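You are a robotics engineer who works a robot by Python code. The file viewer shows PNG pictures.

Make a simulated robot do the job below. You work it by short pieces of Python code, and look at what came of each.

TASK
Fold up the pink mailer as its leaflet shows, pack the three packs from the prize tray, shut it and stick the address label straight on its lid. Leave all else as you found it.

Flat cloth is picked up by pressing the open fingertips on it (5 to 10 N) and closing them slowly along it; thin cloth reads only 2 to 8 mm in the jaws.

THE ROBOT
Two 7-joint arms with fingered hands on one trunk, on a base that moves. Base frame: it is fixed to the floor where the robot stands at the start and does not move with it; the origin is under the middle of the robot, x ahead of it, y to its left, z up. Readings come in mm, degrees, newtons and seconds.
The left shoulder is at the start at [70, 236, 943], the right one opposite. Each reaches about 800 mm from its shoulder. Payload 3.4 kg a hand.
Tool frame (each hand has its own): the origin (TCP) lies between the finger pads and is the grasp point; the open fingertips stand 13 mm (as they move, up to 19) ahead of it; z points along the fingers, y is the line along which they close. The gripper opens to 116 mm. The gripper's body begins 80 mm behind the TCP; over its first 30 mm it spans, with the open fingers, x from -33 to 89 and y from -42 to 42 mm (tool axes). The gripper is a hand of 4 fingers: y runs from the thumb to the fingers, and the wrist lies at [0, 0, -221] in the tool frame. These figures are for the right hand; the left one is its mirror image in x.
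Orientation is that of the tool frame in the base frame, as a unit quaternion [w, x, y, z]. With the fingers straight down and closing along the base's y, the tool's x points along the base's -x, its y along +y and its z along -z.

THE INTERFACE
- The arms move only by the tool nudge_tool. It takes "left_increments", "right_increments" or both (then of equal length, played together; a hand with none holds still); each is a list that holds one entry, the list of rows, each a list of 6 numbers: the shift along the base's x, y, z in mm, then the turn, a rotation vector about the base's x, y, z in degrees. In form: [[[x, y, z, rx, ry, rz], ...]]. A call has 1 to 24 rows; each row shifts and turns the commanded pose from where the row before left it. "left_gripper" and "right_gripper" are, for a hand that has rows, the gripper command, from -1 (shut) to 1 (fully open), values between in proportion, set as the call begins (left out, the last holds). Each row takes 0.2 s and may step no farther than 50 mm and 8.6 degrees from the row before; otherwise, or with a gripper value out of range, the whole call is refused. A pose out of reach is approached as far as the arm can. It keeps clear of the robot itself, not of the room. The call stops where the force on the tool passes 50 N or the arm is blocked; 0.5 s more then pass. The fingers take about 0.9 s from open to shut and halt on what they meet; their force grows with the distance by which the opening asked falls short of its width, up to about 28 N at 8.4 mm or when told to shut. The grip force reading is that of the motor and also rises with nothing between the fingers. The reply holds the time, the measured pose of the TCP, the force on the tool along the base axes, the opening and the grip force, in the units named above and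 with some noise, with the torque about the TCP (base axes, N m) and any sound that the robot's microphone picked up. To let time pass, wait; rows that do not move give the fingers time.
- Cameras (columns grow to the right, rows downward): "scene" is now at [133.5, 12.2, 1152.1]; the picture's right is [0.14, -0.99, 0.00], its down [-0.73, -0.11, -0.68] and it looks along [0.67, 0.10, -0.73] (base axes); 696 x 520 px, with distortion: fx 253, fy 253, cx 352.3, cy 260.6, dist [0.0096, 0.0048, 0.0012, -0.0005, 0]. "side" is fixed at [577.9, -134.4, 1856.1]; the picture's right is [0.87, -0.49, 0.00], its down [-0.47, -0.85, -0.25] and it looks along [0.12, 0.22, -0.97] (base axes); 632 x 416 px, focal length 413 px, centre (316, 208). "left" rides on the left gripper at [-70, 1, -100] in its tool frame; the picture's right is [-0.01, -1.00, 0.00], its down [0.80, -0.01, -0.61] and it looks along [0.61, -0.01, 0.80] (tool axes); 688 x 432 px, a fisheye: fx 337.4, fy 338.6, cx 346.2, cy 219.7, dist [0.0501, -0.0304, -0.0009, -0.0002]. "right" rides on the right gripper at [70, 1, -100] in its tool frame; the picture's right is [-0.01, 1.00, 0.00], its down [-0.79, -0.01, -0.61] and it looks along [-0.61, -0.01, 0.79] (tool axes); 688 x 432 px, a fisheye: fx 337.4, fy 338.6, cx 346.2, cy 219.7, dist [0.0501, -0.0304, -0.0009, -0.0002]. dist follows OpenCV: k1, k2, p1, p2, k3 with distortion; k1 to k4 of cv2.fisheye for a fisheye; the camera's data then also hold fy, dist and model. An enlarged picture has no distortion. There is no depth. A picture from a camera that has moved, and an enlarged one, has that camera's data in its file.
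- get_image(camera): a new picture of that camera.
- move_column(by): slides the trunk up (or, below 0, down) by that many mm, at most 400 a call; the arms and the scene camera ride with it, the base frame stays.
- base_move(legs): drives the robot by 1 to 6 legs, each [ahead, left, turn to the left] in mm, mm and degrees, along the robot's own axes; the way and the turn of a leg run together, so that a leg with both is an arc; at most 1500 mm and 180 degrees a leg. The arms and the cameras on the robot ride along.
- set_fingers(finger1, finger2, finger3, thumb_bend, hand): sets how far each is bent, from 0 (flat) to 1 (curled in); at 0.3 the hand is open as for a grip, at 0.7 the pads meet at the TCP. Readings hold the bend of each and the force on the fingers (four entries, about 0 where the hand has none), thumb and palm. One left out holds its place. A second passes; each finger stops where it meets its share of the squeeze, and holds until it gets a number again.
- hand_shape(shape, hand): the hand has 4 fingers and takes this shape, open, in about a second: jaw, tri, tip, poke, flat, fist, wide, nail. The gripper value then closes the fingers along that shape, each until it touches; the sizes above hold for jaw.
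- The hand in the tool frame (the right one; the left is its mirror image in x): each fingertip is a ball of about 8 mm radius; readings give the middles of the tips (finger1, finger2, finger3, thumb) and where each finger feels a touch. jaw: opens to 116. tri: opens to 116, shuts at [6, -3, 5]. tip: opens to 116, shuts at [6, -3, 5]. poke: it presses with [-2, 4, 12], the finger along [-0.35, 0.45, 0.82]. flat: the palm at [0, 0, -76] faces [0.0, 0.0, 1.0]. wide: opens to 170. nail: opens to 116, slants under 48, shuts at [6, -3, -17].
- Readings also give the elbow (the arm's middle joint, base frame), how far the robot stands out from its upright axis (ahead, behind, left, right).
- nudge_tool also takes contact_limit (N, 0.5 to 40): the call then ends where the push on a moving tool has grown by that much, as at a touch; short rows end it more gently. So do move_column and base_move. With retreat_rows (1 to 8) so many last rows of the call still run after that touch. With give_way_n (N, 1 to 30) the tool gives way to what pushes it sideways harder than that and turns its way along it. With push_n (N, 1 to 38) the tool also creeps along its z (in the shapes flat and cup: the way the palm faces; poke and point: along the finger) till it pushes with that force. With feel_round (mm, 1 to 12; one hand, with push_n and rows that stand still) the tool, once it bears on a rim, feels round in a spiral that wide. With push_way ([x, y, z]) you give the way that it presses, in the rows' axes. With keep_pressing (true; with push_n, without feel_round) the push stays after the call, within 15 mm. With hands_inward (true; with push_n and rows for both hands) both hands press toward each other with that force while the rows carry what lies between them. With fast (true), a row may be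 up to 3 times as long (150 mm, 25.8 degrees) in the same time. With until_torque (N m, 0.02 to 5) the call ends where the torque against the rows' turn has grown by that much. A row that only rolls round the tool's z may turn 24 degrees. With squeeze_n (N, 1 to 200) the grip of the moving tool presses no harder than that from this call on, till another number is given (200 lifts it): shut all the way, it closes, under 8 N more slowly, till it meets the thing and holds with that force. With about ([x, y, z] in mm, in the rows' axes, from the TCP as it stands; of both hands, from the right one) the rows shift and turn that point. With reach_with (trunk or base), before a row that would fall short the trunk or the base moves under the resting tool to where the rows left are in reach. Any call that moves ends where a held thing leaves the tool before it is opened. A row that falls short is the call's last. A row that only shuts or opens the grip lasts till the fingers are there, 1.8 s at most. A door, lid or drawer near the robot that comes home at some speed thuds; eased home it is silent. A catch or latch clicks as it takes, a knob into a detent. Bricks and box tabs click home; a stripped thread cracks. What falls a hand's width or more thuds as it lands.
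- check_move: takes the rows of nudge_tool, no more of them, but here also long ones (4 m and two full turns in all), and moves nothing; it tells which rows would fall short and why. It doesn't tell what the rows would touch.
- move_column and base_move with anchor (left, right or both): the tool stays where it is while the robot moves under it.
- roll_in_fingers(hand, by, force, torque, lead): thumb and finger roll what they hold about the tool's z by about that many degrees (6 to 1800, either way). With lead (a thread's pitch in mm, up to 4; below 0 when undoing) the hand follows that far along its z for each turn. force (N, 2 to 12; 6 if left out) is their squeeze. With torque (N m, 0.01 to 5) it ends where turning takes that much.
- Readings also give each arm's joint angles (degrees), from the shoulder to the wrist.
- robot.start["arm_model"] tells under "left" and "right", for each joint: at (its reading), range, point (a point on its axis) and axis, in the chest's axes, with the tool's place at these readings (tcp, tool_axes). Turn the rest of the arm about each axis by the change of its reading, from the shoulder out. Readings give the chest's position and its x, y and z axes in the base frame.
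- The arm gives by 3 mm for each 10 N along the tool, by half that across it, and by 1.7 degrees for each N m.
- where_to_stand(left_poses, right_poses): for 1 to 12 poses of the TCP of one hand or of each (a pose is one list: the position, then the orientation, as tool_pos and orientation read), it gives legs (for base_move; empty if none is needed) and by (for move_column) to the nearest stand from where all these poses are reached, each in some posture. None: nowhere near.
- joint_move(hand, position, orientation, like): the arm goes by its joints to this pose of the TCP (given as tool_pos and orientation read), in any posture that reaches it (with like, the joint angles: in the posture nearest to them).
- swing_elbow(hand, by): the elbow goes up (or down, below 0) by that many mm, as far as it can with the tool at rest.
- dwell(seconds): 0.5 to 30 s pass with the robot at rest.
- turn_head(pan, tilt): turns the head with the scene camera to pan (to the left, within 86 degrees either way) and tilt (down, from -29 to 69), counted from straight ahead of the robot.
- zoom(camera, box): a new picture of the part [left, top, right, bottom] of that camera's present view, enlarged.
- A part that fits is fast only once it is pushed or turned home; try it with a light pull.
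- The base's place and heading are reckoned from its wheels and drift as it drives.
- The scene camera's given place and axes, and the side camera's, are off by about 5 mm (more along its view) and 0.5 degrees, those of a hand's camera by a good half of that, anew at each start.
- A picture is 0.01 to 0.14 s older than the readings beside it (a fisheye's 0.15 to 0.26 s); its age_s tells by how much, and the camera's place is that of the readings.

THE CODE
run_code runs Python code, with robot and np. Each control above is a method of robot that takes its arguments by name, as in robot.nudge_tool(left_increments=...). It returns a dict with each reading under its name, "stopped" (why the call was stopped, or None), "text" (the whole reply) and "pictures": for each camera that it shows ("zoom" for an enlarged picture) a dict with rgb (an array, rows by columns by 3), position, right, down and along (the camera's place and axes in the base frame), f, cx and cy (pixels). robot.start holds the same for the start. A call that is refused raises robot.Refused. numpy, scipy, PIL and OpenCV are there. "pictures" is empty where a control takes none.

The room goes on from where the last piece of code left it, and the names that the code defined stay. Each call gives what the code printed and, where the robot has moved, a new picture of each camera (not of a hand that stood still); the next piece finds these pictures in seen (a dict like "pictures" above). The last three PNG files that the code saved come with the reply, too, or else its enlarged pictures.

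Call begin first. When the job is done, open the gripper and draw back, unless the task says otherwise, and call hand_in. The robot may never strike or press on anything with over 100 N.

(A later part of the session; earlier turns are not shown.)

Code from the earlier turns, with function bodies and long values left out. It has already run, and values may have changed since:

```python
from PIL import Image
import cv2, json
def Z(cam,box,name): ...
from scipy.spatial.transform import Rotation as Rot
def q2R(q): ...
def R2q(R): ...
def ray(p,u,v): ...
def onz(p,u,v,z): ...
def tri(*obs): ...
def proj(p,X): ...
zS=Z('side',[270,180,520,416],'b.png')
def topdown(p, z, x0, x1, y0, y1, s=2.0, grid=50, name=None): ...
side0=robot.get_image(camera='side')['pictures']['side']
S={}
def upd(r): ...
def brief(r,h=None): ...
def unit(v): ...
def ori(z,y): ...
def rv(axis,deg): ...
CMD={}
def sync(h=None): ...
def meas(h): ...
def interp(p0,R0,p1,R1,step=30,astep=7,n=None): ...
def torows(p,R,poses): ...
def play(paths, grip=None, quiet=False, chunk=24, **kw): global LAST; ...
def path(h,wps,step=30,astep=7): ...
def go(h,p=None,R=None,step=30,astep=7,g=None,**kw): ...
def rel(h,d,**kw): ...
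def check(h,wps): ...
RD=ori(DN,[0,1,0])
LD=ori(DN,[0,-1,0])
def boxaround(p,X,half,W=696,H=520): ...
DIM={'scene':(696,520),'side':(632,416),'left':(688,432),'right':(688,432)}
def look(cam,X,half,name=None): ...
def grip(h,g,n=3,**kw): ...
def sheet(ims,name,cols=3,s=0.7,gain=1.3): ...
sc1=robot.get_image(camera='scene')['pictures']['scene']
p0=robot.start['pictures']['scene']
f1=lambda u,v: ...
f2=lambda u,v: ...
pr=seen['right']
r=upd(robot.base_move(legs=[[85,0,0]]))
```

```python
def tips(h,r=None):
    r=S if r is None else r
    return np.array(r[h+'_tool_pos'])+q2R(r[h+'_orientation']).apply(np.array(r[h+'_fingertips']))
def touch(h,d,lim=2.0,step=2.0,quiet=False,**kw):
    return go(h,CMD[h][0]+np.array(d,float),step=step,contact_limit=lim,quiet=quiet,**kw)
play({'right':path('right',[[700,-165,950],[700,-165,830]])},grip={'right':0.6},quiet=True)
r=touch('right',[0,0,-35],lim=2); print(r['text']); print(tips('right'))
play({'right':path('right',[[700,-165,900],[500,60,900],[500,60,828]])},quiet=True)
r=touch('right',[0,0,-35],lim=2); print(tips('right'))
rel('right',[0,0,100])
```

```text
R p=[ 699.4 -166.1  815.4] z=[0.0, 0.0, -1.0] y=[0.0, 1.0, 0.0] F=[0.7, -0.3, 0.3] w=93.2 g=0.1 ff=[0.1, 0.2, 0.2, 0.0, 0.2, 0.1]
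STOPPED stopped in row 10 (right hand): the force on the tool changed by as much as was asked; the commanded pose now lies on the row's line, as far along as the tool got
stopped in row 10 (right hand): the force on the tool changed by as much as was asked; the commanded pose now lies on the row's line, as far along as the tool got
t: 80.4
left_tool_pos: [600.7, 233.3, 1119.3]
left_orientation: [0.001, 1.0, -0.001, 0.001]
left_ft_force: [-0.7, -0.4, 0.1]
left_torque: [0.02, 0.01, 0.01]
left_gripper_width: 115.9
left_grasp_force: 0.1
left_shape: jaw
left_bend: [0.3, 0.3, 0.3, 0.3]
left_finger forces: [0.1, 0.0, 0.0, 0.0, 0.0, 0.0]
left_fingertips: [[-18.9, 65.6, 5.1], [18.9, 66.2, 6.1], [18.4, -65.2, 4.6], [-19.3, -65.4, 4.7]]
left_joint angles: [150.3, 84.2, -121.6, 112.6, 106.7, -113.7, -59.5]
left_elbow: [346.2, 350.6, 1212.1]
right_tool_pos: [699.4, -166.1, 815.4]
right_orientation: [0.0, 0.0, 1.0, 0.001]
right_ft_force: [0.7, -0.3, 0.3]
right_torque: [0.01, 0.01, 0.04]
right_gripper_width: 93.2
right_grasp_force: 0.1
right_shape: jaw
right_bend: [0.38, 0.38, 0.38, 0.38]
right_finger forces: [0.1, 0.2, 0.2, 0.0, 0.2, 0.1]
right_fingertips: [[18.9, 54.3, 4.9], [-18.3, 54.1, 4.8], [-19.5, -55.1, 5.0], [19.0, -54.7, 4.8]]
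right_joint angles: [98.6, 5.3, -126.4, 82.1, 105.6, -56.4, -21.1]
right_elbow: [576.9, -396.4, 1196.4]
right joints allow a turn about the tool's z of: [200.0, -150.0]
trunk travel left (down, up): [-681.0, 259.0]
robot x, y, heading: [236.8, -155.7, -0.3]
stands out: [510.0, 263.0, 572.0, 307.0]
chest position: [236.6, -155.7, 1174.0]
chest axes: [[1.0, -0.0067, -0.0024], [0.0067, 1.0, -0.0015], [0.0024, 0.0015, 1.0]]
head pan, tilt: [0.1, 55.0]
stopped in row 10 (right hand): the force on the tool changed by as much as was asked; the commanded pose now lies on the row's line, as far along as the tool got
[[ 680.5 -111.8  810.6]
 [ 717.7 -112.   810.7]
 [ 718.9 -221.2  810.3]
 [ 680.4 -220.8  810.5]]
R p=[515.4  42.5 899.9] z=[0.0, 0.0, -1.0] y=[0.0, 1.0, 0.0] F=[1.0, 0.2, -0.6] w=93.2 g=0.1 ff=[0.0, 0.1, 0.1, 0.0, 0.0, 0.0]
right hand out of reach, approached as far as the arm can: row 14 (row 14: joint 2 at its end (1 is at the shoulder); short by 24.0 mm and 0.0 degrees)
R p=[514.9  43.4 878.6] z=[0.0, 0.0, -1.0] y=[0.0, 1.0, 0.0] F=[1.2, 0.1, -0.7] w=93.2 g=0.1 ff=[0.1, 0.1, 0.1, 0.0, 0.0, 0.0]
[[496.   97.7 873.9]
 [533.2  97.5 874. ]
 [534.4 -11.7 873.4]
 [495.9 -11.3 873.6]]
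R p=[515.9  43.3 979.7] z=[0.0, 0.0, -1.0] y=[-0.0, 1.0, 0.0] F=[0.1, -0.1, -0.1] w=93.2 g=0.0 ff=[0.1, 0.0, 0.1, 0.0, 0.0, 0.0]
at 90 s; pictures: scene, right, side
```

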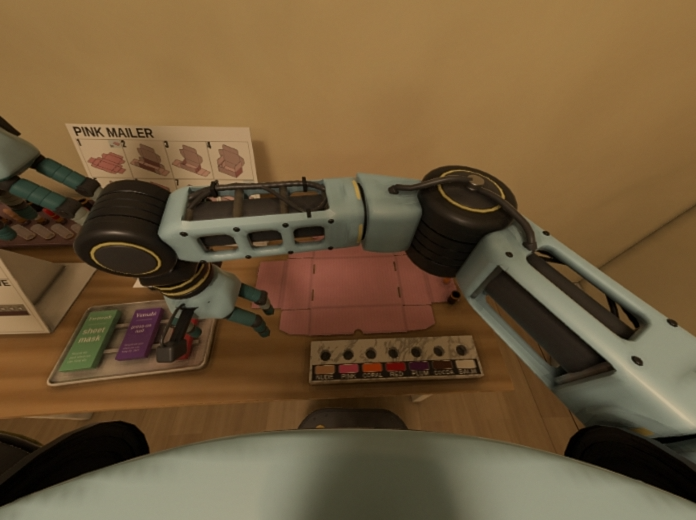

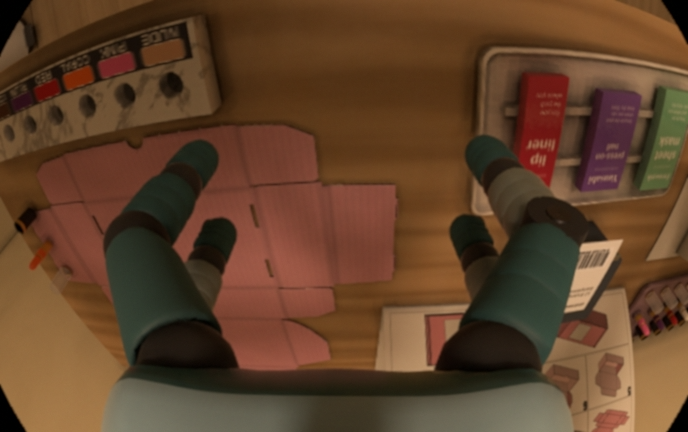

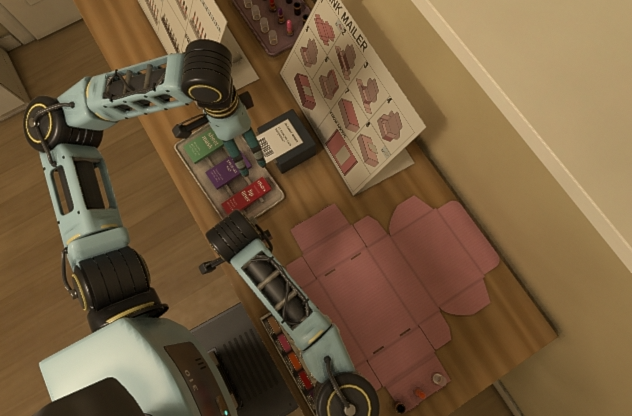

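```python
class Halt(Exception): pass
_play=play
def play(paths,grip=None,quiet=False,chunk=24,ok=False,**kw):
    r=_play(paths,grip,quiet,chunk,**kw)
    if 'out of reach' in r['text'] and not ok: raise Halt('out of reach')
    if r.get('stopped') and not ok and 'contact_limit' not in kw and 'until_torque' not in kw: raise Halt('stopped')
    return r
go('right',[600,-350,1000],RD,quiet=True)
q=R2q(RD)
poses=[[630,-400,830]+q,[740,-400,830]+q,[445,120,830]+q,[500,120,830]+q,[445,50,830]+q,[445,120,930]+q]
print(robot.where_to_stand(right_poses=[[float(a) for a in p] for p in poses])['text'])
```

```text
legs: [[-75.0, 75.0, 0.0], [0.0, 0.0, 15.0]]
by: -100.0
at 93 s; pictures: scene, right, side
```

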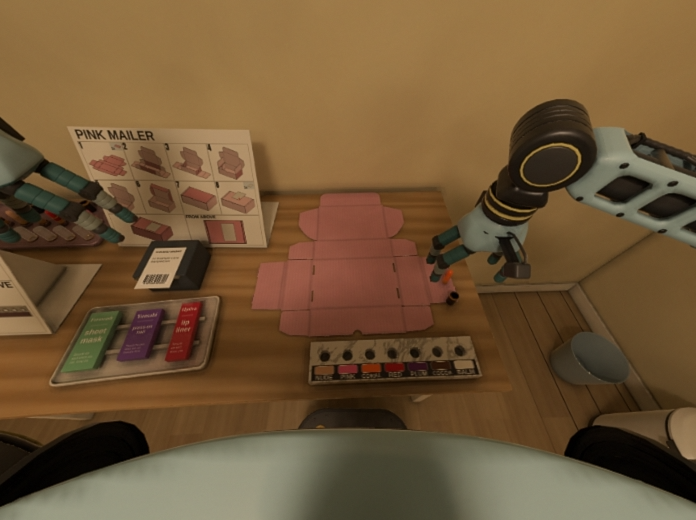

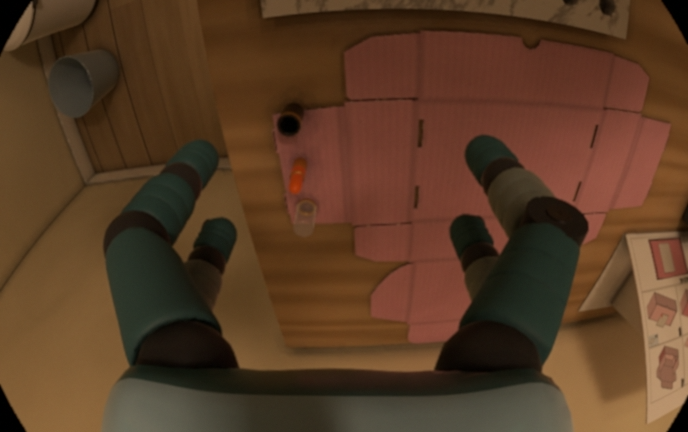

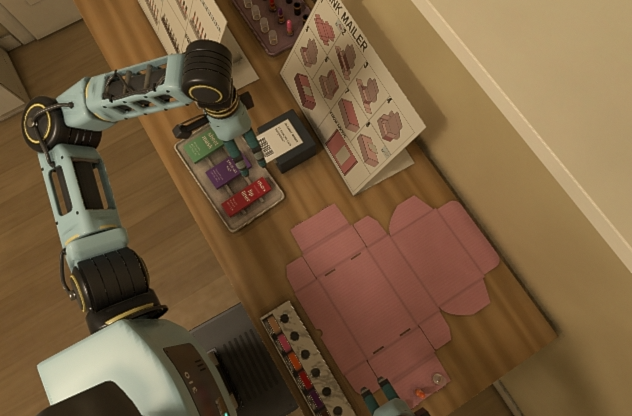

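```python
slots0=np.array([[738,-53,802],[659,-57,802],[748,-272,802],[670,-276,802.]])
def darkblob(p,X,win):
    u,v=proj(p,X)[0]; H,W=p['rgb'].shape[:2]
    if not(win<u<W-win and win<v<H-win): return None
    u0,v0=int(u-win),int(v-win); im=p['rgb'][v0:v0+2*win,u0:u0+2*win].astype(float)
    R=im[...,0]; med=np.median(R)
    pink=(im[...,0]>im[...,1]*1.35)
    if pink.mean()<0.9: return None
    m=R<med*0.75
    n,lab,st,cen=cv2.connectedComponentsWithStats(m.astype(np.uint8))
    if n<2: return None
    k=1+np.argmax(st[1:,4]); x,y,w,h,a=st[k]
    if x==0 or y==0 or x+w>=2*win or y+h>=2*win: return None
    mm=cv2.dilate((lab==k).astype(np.uint8),np.ones((3,3)))>0
    wgt=np.clip(med*0.9-R,0,None)*mm
    yy,xx=np.mgrid[:2*win,:2*win]
    return u0+(wgt*xx).sum()/wgt.sum(),v0+(wgt*yy).sum()/wgt.sum()
OBS=[]
def collect(cam):
    p=robot.get_image(camera=cam)['pictures'][cam]; n=0
    for i,X in enumerate(slots0):
        d=np.linalg.norm(X-p['position']); win=int(p['f']*32/d)+2
        uv=darkblob(p,X,win)
        if uv: OBS.append((cam,{k:v for k,v in p.items() if k!='rgb'},i,uv)); n+=1
    return n
Zax=[0,0,1]
views=[([700,-170,930],0,0),([690,-270,880],0,0),([690,-70,880],0,0),([700,-200,920],70,0),([700,-260,880],90,0),([700,-180,920],-70,0),([700,-270,880],-90,0),([640,-170,950],0,25),([700,-170,1000],0,-20)]
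for P,yaw,tl in views:
    go('right',P,rv(Zax,yaw)*rv([0,-1,0],tl)*RD,g=1,quiet=True); robot.dwell(seconds=0.5); print(collect('right'),end=' ')
go('right',[600,-480,1050],RD,quiet=True)
print(collect('scene'),collect('side'))
go('left',[650,0,1000],LD,quiet=True)
for P,yaw,tl in views:
    P=[P[0],-330-P[1],P[2]]
    go('left',P,rv(Zax,-yaw)*rv([0,-1,0],tl)*LD,g=1,quiet=True); robot.dwell(seconds=0.5); print(collect('left'),end=' ')
go('left',[600,150,1150],LD,quiet=True)
for pan,tl in [(0,55),(20,45),(-20,65),(0,35)]:
    upd(robot.turn_head(pan=pan,tilt=tl)); print(collect('scene'),end=' ')
upd(robot.turn_head(pan=0,tilt=55));collect('side')
```

```text
2 4 3 1 4 2 2 3 4 4 4
2 3 3 2 4 2 2 4 3 4 4 4 4
at 161 s; pictures: scene, right, left, side
```

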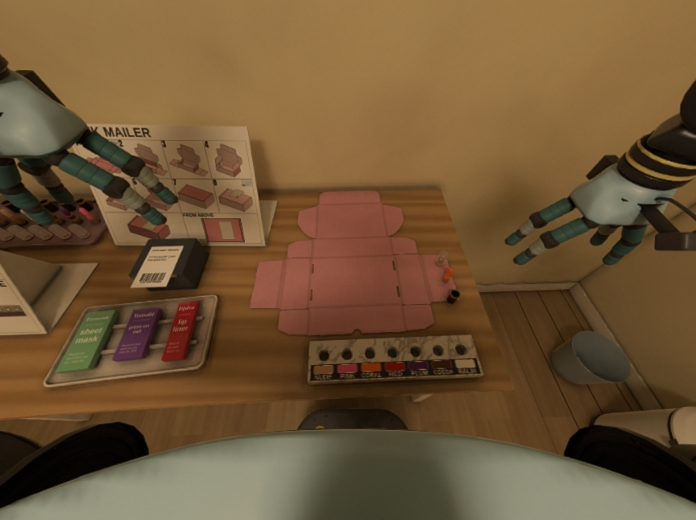

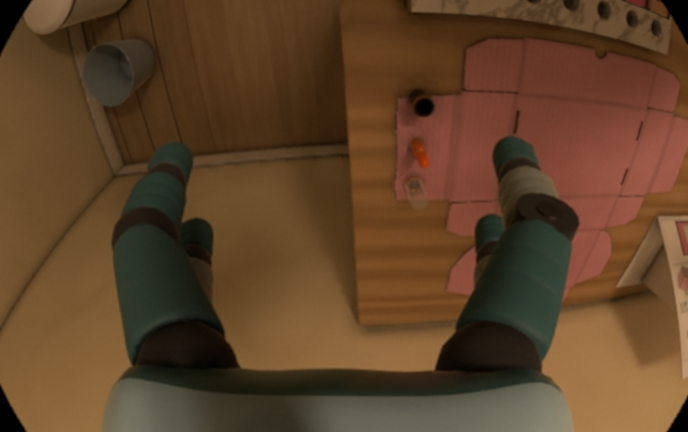

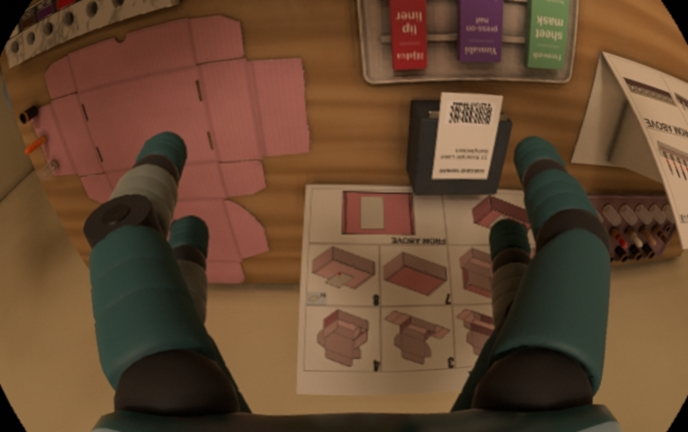

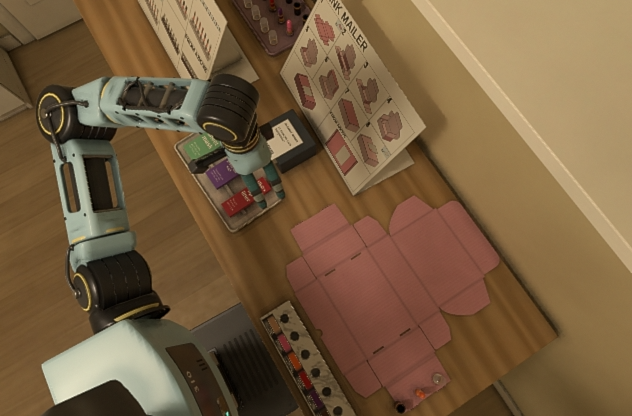

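```python
from scipy.optimize import least_squares
CAL={c:np.zeros(6) for c in DIM}
def corr(p,c):
    B=np.stack([p['right'],p['down'],p['along']],1).astype(float)
    B2=B@Rot.from_rotvec(np.radians(c[3:])).as_matrix()
    q=dict(p); q['position']=np.array(p['position'])+B@c[:3]; q['right'],q['down'],q['along']=B2[:,0],B2[:,1],B2[:,2]
    return q
cams=['left','right','scene','side']
def res(x):
    SL=np.c_[x[:8].reshape(4,2),np.full(4,x[8])]; out=[]
    for cam,p,i,uv in OBS:
        c=x[9+6*cams.index(cam):][:6]
        out+=list(proj(corr(p,c),SL[i])[0]-uv)
    for k,cam in enumerate(cams):
        c=x[9+6*k:][:6]; s=(3,.3) if k<2 else (6,.5)
        out+=list(c[:3]/s[0]*.7)+list(c[3:]/s[1]*.7)
    out.append((x[8]-802)/1.0)
    return np.array(out)
x0=np.r_[slots0[:,:2].ravel(),802,np.zeros(24)]
sol=least_squares(res,x0,loss='soft_l1')
print(np.std(res(x0)),np.std(sol.fun)); print(sol.x[:9])
for k,cam in enumerate(cams):
    CAL[cam]=sol.x[9+6*k:][:6].copy(); e=np.array([sol.fun[2*j:2*j+2] for j,o in enumerate(OBS) if o[0]==cam]); print(cam,np.round(CAL[cam],2).tolist(),e.std().round(2),abs(e).max().round(2))
SL=sol.x[:8].reshape(4,2); print(SL.mean(0), np.degrees(np.arctan2(*( (SL[2]+SL[3]-SL[0]-SL[1])*[1,-1]))), np.linalg.norm(SL[0]-SL[2]),np.linalg.norm(SL[0]-SL[1]))
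def pic(cam): return corr(robot.get_image(camera=cam)['pictures'][cam],CAL[cam])
def look(cam,X,half,name=None):
    p=pic(cam)
    z=corr(robot.zoom(camera=cam,box=boxaround(p,X,half,*DIM[cam]))['pictures']['zoom'],CAL[cam])
    if name: Image.fromarray(np.clip(z['rgb']*1.3,0,255).astype(np.uint8)).save(name)
    return z
zS2=corr(zS,CAL['side'])
topdown(zS2,802.5,540,1080,-480,130,s=2,name='b.png');
```

```text
7.6743935610594045 0.7571454903711212
[ 727.8  -49.5  649.1  -53.2  738.9 -268.3  659.5 -271.8  802.7]
left [-1.3, -2.28, 6.02, -0.57, 0.11, -0.18] 1.0 3.7
right [1.71, 0.99, -6.98, 0.05, -0.07, 0.21] 0.93 3.04
scene [-2.05, 1.26, -1.44, -0.28, -0.2, -0.3] 0.18 0.44
side [-2.87, 0.92, 1.37, -0.06, -0.35, 0.32] 0.11 0.22
[ 693.8 -160.7] 2.8177433131094056 219.0809402744492 78.78458870458314
at 161 s; pictures: b.png
```

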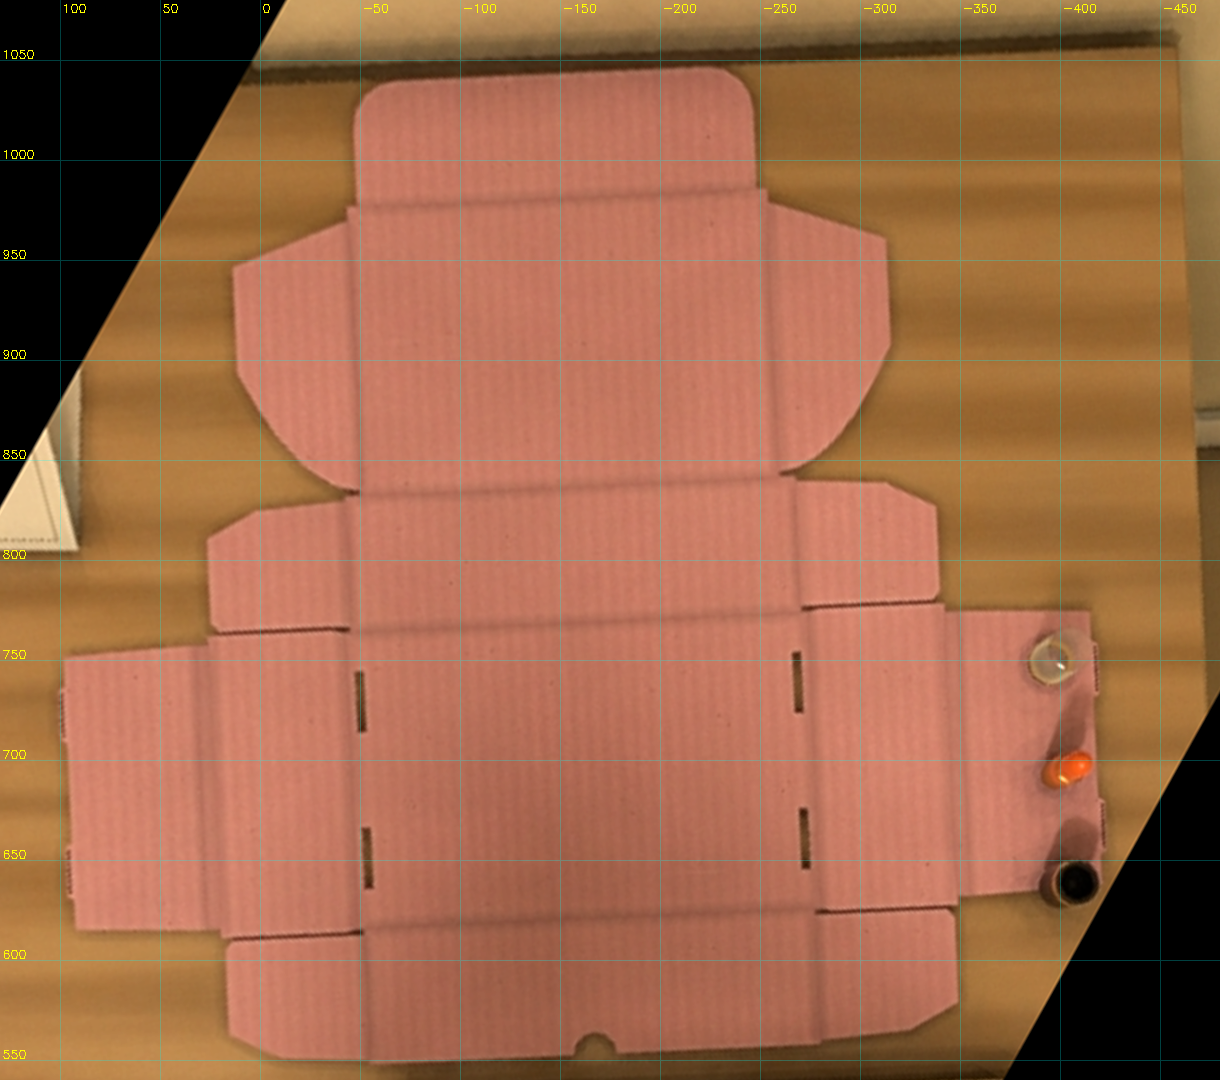

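```python
BOX={'c':np.array([693.8,-160.7]),'yaw':2.82}; ZT=799.7
def BR(): return rv(Zax,BOX['yaw'])
def B(u,v,h=0): return np.r_[BOX['c'],ZT]+BR().apply([u,v,h])
def Binv(P): return BR().inv().apply(np.array(P,float)-np.r_[BOX['c'],ZT])
def boxmap(p,h,u0,u1,v0,v1,s=2.0,grid=20,name=None,gain=1.35):
    H=int((u1-u0)*s);W=int((v1-v0)*s)
    xs=u1-(np.arange(H)+.5)/s; ys=v1-(np.arange(W)+.5)/s
    X=np.r_[BOX['c'],ZT]+BR().apply(np.stack([np.repeat(xs,W),np.tile(ys,H),np.full(H*W,h)],1))
    uv=proj(p,X).reshape(H,W,2).astype(np.float32)
    im=cv2.remap(np.ascontiguousarray(p['rgb']),uv[...,0],uv[...,1],cv2.INTER_CUBIC)
    im=np.clip(im.astype(float)*gain,0,255).astype(np.uint8)
    if grid:
        ov=im.copy()
        for x in np.arange(np.ceil(u0/grid)*grid,u1,grid):
            v=int((u1-x)*s);cv2.line(ov,(0,v),(W,v),(0,255,255),1)
        for y in np.arange(np.ceil(v0/grid)*grid,v1,grid):
            u=int((v1-y)*s);cv2.line(ov,(u,0),(u,H),(0,255,255),1)
        im=cv2.addWeighted(im,.8,ov,.2,0)
        for x in np.arange(np.ceil(u0/grid)*grid,u1,grid):
            v=int((u1-x)*s);cv2.putText(im,str(int(x)),(2,v-2),0,.35,(255,255,0),1)
        for y in np.arange(np.ceil(v0/grid)*grid,v1,grid):
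            u=int((v1-y)*s);cv2.putText(im,str(int(y)),(u+1,12),0,.35,(255,255,0),1)
    if name: Image.fromarray(im).save(name)
    return im
boxmap(zS2,2.8,-170,370,-280,280,s=2.2,name='a.png')
zi=look('side',[695,-400,810],52,'b.png')
go('right',[690,-400,930],RD,quiet=True)
zr=look('right',[695,-400,815],110,'c.png')
```

```text
at 163 s; pictures: scene, right, side, a.png, b.png, c.png
```

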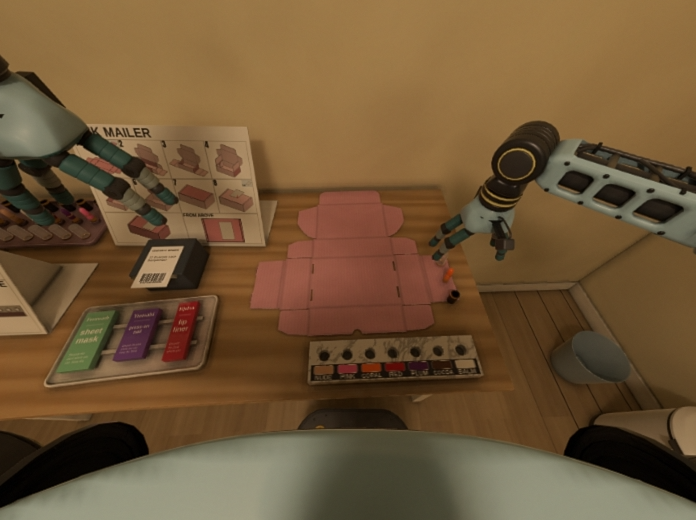

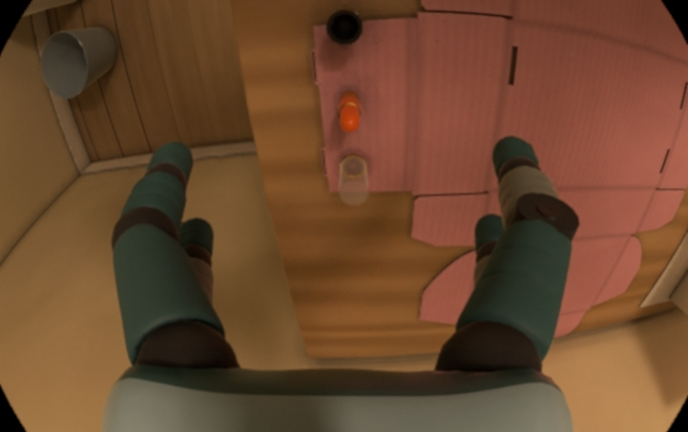

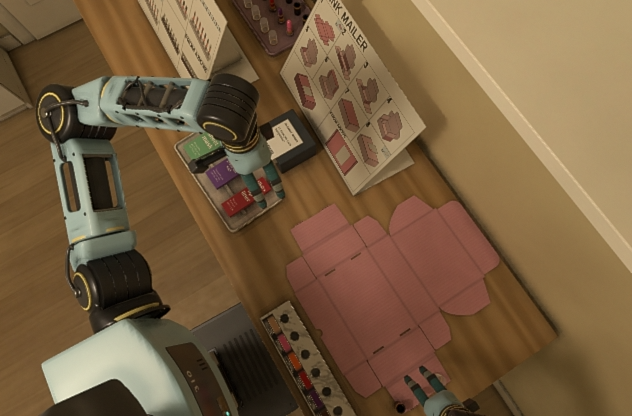

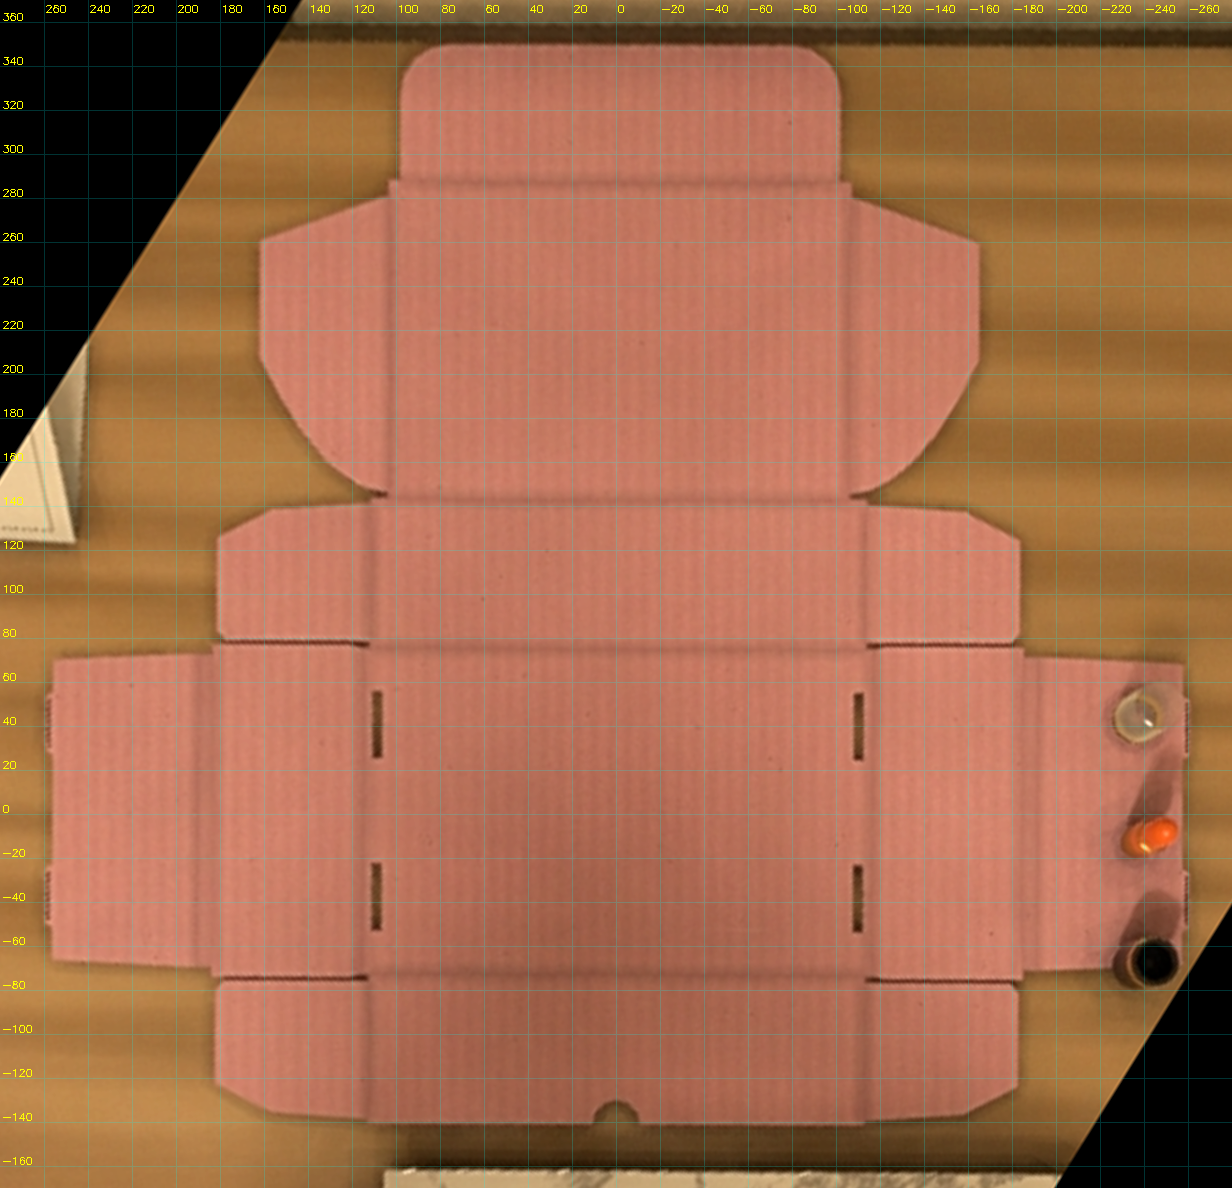

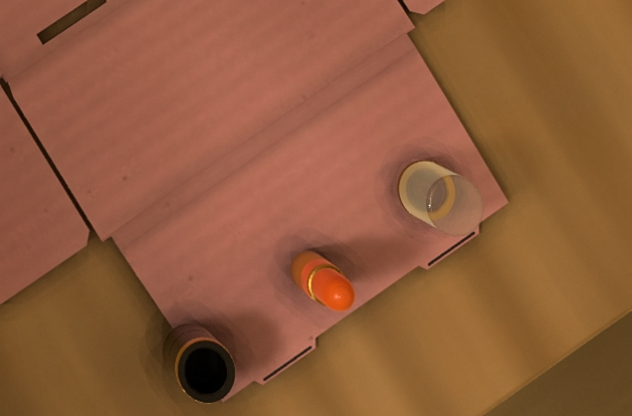

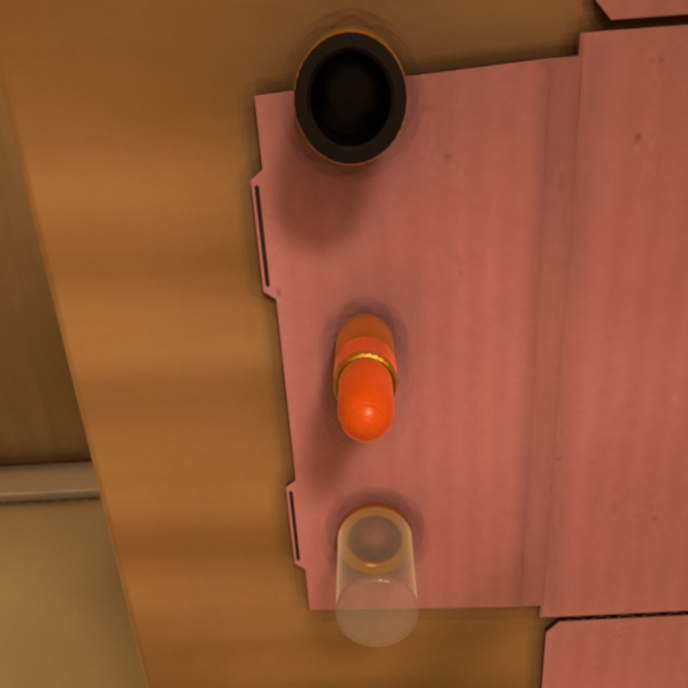

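```python
print('black top',tri((zi,205,371),(zr,350,97)))
print('lip top',tri((zi,337,294),(zr,365,412)))
print('clear top',tri((zi,454,204),(zr,376,611)))
print('clear base',onz(zi,427,190,804),onz(zr,374,539,804))
print('lip base',onz(zi,312,271,803),onz(zr,364,342,803))
print('lip ring',tri((zi,327,285),(zr,366,380)))
print('diam',np.linalg.norm(onz(zr,294,97,838)-onz(zr,407,97,838)),np.linalg.norm(onz(zr,333,380,835)-onz(zr,398,380,835)),np.linalg.norm(onz(zr,336,611,845)-onz(zr,417,611,845)))
print('palette', onz(corr(side0,CAL['side']),290,301,825))
go('right',[620,-400,980],RD,quiet=True)
r=upd(robot.base_move(legs=[[-40,170,0]])); sync(); brief(r); print(r['robot x, y, heading'])
for P in [[620,-400,830],[730,-400,830],[445,120,830],[445,50,830]]:
    check('right',[([600,-200,930],RD),([P[0],P[1],930],RD),(P,RD)])
```

```text
black top (array([ 635.1, -398.2,  843.2]), [0.7, 0.7])
lip top (array([ 691.1, -396.3,  854.7]), [0.8, 0.8])
clear top (array([ 748. , -393.9,  845.1]), [0.8, 0.8])
clear base [ 749.  -395.7  804. ] [ 749.  -393.2  804. ]
lip base [ 693.8 -398.8  803. ] [ 692.  -395.7  803. ]
lip ring (array([ 691.2, -396.3,  836.3]), [1.4, 1.4])
diam 21.657474729727884 14.998473141115268 21.022250367053278
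palette [530.3 -68.6 825. ]
L p=[ 561.4  320.6 1147.6] z=[0.0, -0.0, -1.0] y=[-0.0, -1.0, -0.0] F=[-0.8, -0.4, -0.4] w=115.9 g=0.1 ff=[0.0, 0.1, 0.1, 0.1, 0.0, 0.1]
R p=[ 583.9 -232.1  992.3] z=[0.01, -0.0, -1.0] y=[0.0, 1.0, -0.0] F=[-0.8, -0.2, 0.3] w=116.1 g=0.0 ff=[0.0, 0.1, 0.0, 0.0, 0.0, 0.1]
[195.9, 9.7, -0.6]
right every row is in reach
right fingertips at the last pose, as now bent (base frame): [[600.0, -335.0, 825.0], [638.0, -335.0, 825.0], [638.0, -467.0, 825.0], [600.0, -467.0, 825.0]]
right every row is in reach
right fingertips at the last pose, as now bent (base frame): [[710.0, -335.0, 825.0], [748.0, -335.0, 825.0], [748.0, -467.0, 825.0], [710.0, -467.0, 825.0]]
right every row is in reach
right fingertips at the last pose, as now bent (base frame): [[425.0, 185.0, 825.0], [463.0, 185.0, 825.0], [463.0, 53.0, 825.0], [425.0, 53.0, 825.0]]
right every row is in reach
right fingertips at the last pose, as now bent (base frame): [[425.0, 115.0, 825.0], [463.0, 115.0, 825.0], [463.0, -17.0, 825.0], [425.0, -17.0, 825.0]]
at 166 s; pictures: scene, right, left, side
```

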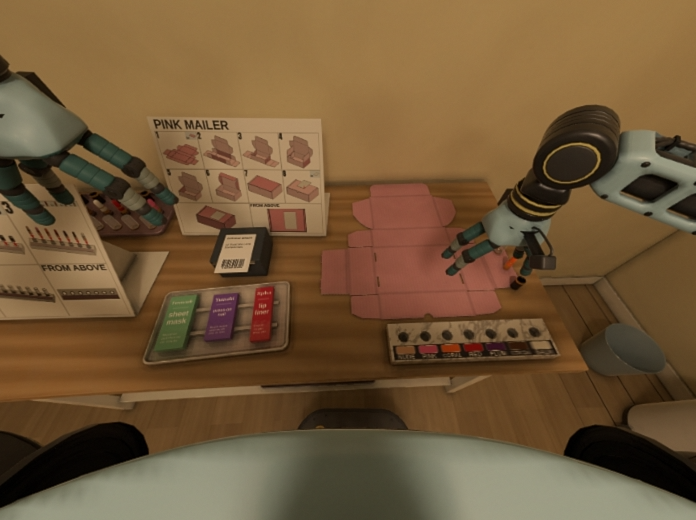

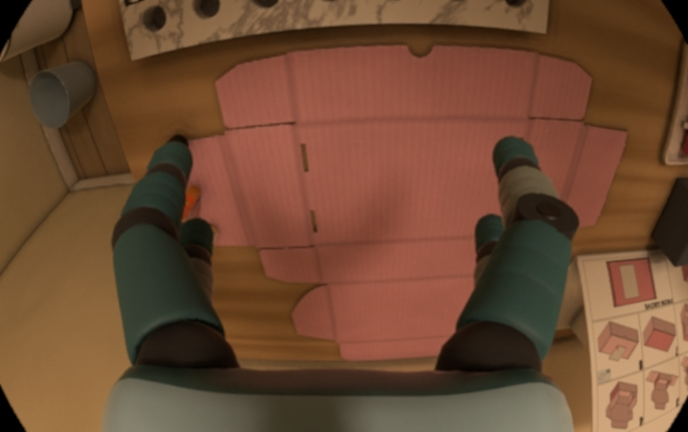

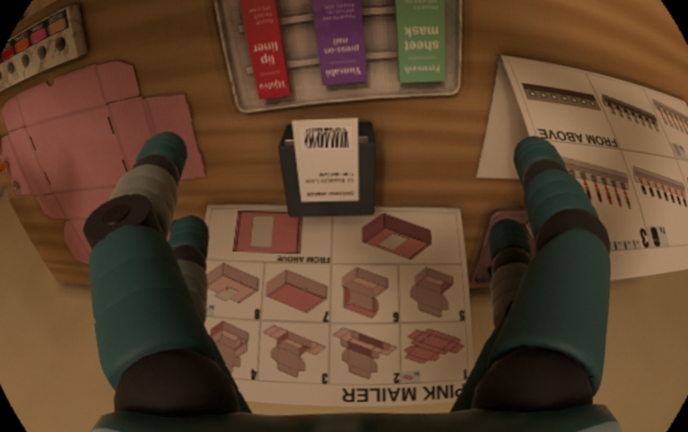

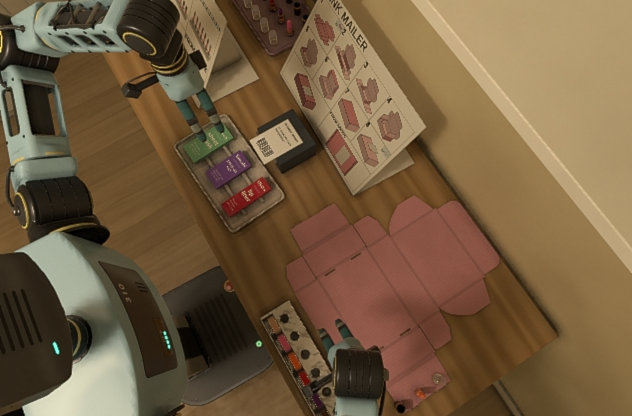

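```python
HOME={'black':[635.1,-398.2],'lip':[691.5,-396.3],'clear':[748.5,-394]}
def mark(p,pts,name,gain=1.3,r=4):
    im=np.clip(p['rgb']*gain,0,255).astype(np.uint8).copy()
    for uv in proj(p,np.array(pts,float)):
        cv2.drawMarker(im,(int(round(uv[0])),int(round(uv[1]))),(0,255,255),cv2.MARKER_CROSS,2*r,1)
    if name: Image.fromarray(im).save(name)
    return im
def circ(c,r,n=12): return [np.array(c,float)+[r*np.cos(a),r*np.sin(a),0] for a in np.linspace(0,2*np.pi,n,endpoint=False)]
def fitslots(cams_=('scene',),upd_=True):
    SLb=np.array([[39.4+1,109.5],[-39.4+1,109.5],[39.4+1,-109.5],[-39.4+1,-109.5]])-[1,0]
    A=[];Bq=[]
    for cam in cams_:
        p=pic(cam)
        for s in SLb:
            X=B(*s,2.8); d=np.linalg.norm(X-p['position']); win=int(p['f']*32/d)+2
            uv=darkblob(p,X,win)
            if uv: A.append(s);Bq.append(onz(p,*uv,ZT+2.8)[:2])
    A=np.array(A);Bq=np.array(Bq)
    if len(A)<2: print('few slots',len(A)); return None
    a=A-A.mean(0);b=Bq-Bq.mean(0); th=np.arctan2((a[:,0]*b[:,1]-a[:,1]*b[:,0]).sum(),(a*b).sum())
    Rm=np.array([[np.cos(th),-np.sin(th)],[np.sin(th),np.cos(th)]]); c=Bq.mean(0)-Rm@A.mean(0)
    print('slots',len(A),'c',c,'yaw',round(np.degrees(th),2),'err',np.abs(A@Rm.T+c-Bq).max().round(1))
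    if upd_: BOX['c']=c;BOX['yaw']=np.degrees(th)
    return c,np.degrees(th)
HOMEB={k:Binv(v+[ZT])[:2] for k,v in HOME.items()}; print(HOMEB)
go('right',[616,-398,900],RD,g=-0.1,quiet=True)
fitslots(('scene','right'))
P=B(*HOMEB['black'],43.3);print(P)
z=look('right',P,90); mark(z,circ(P,10.8)+[P]+circ(B(*HOMEB['lip'],36.5),7.5)+list(tips('right')),'a.png')
```

```text
{'black': array([ -70.3, -234.3]), 'lip': array([ -13.9, -235.2]), 'clear': array([  43.2, -235.7])}
slots 5 c [ 694.5 -162.2] yaw 2.38 err 4.8
[ 633.9 -399.3  843. ]
at 168 s; pictures: scene, right, side, a.png
```

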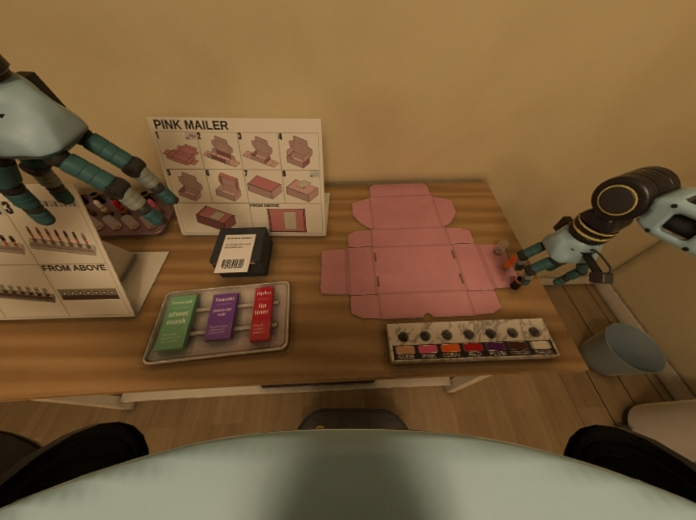

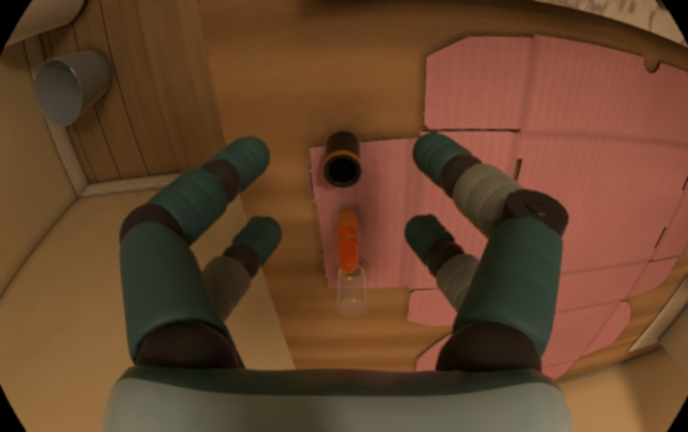

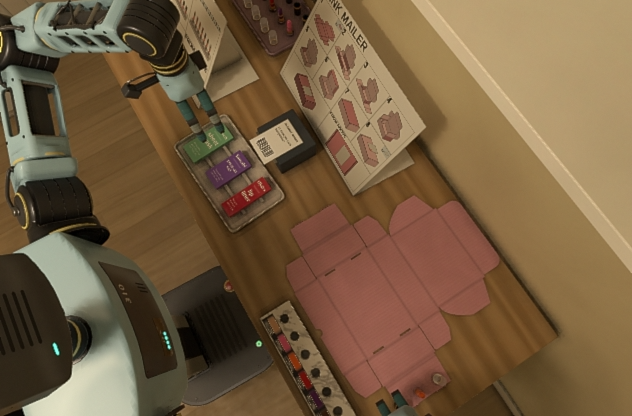

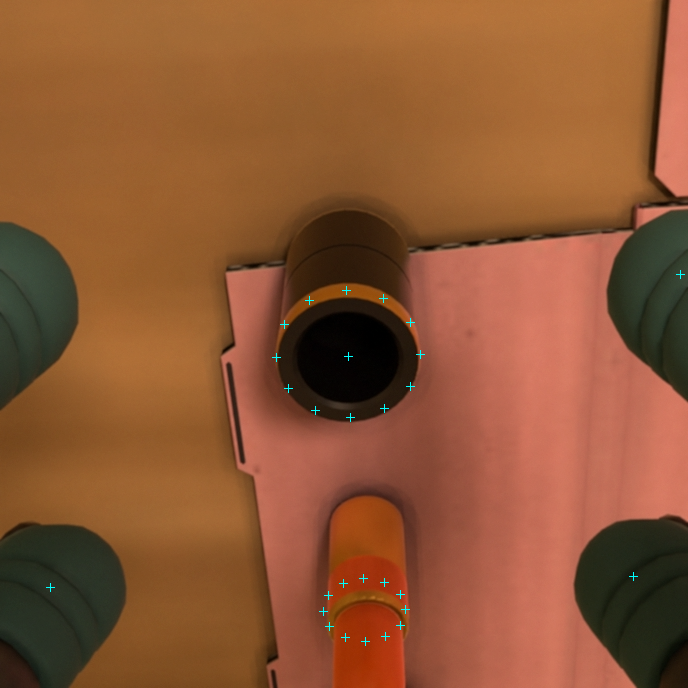

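```python
def settle(h,P,tol=0.7,n=2):
    # correct the small offset between command and reading
    for i in range(n):
        ps=[upd(robot.dwell(seconds=0.5))[h+'_tool_pos'] for _ in range(2)]
        e=np.array(P)-np.mean(ps,0)
        if np.abs(e).max()<tol: break
        go(h,CMD[h][0]+e,quiet=True)
P=np.array([615.8,-399.4,837])
go('right',P,RD,step=12,quiet=True); settle('right',P); print(tips('right'))
z=look('right',[635,-399,835],120); mark(z,circ([634.8,-399.4,843],10.8)+list(tips('right')),'a.png')
r=grip('right',-0.75,n=8,squeeze_n=5); print(tips('right'))
z=look('right',[635,-399,835],120,'b.png')
```

```text
[[ 598.6 -365.1  832.7]
 [ 636.8 -365.4  833.1]
 [ 636.4 -433.9  833.7]
 [ 597.9 -433.2  833.1]]
R p=[ 616.7 -400.5  838.1] z=[0.0, 0.0, -1.0] y=[0.01, 1.0, 0.0] F=[-0.2, -4.3, 1.0] w=14.7 g=0.2 ff=[0.0, 2.3, 6.2, 0.1, 0.0, 0.0]
right_touch: [-, [-17.9, 9.9, 6.0], [-18.8, -11.7, 5.1], -]
[[ 597.4 -385.4  833.5]
 [ 636.1 -384.5  834.1]
 [ 635.2 -417.5  833. ]
 [ 597.4 -415.8  834.4]]
at 177 s; pictures: scene, right, side, a.png, b.png
```

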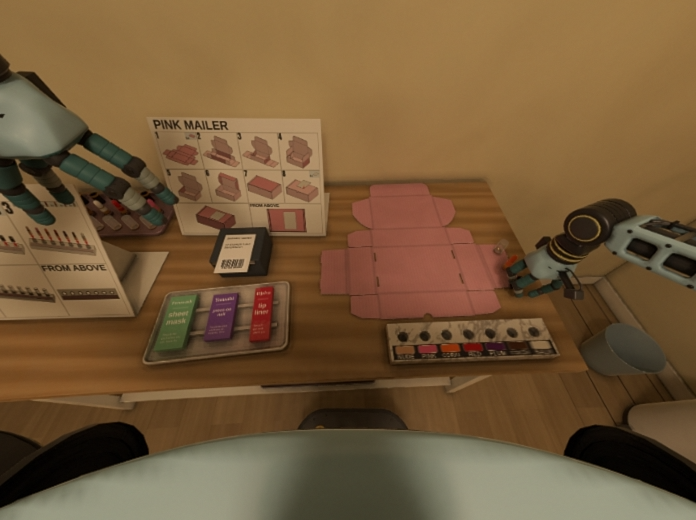

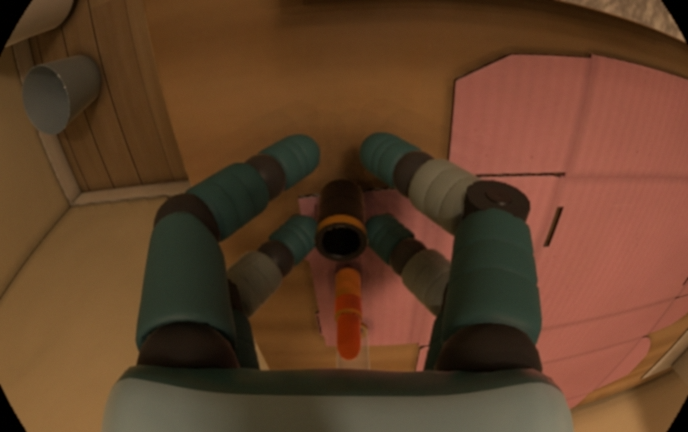

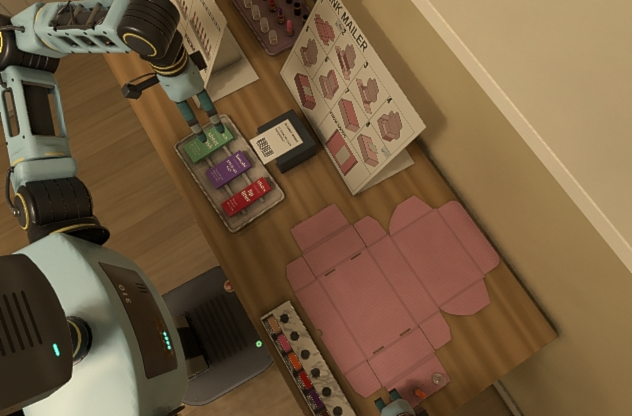

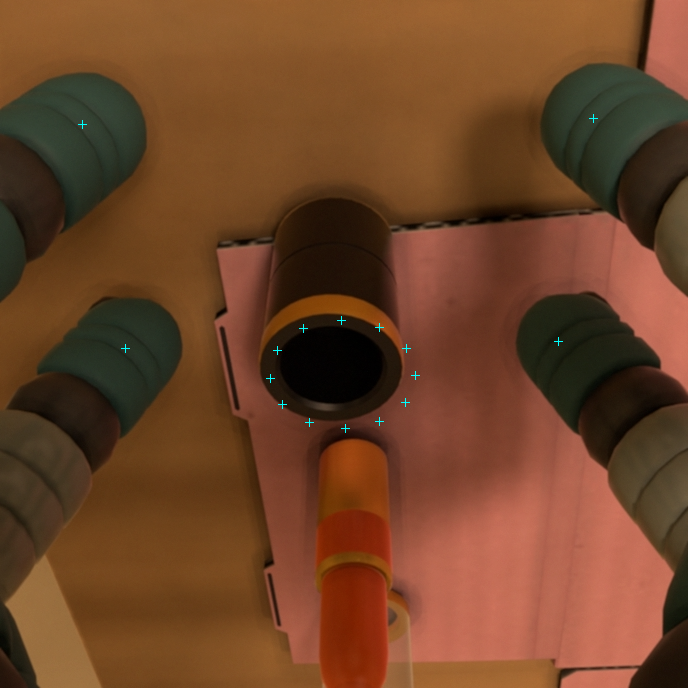

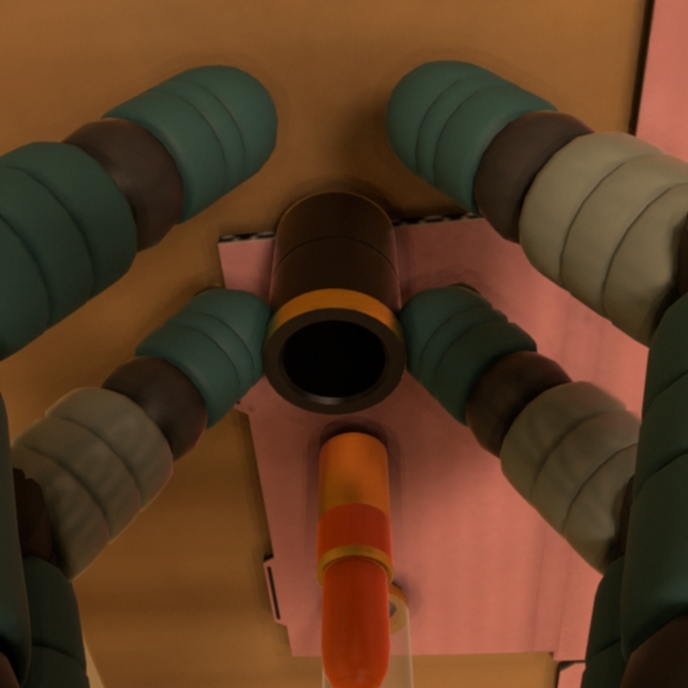

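```python
def F(h,t=0.6):
    r=upd(robot.dwell(seconds=t)); print(h,np.round(r[h+'_tool_pos'],1),'F',r[h+'_ft_force'],'w',r[h+'_gripper_width'],'ff',r[h+'_finger forces']); return np.array(r[h+'_ft_force'])
F('right')
rel('right',[0,-1.2,0],quiet=True);F('right')
for i in range(3):
    rel('right',[0,0,1.5],quiet=True);f=F('right')
    if abs(f[2])>3: break
z=look('right',[635,-399,835],120,'b.png')
z=look('scene',[680,-399,820],58,'a.png')
```

```text
right [ 616.7 -400.7  837.8] F [0.4, -4.1, 0.3] w 15.3 ff [0.1, 3.2, 7.0, 0.0, 0.0, 0.0]
right [ 616.3 -400.3  837.5] F [0.4, -3.2, 0.9] w 15.2 ff [0.1, 4.5, 8.1, 0.0, 0.0, 0.0]
right [ 615.1 -400.7  837.2] F [0.2, -4.2, -1.7] w 14.6 ff [0.1, 6.4, 10.0, 0.0, 0.0, 0.1]
right [ 615.  -401.   837.6] F [0.7, -3.3, -3.3] w 14.6 ff [0.0, 7.9, 10.2, 0.0, 0.0, 0.0]
at 181 s; pictures: scene, side, b.png, a.png
```

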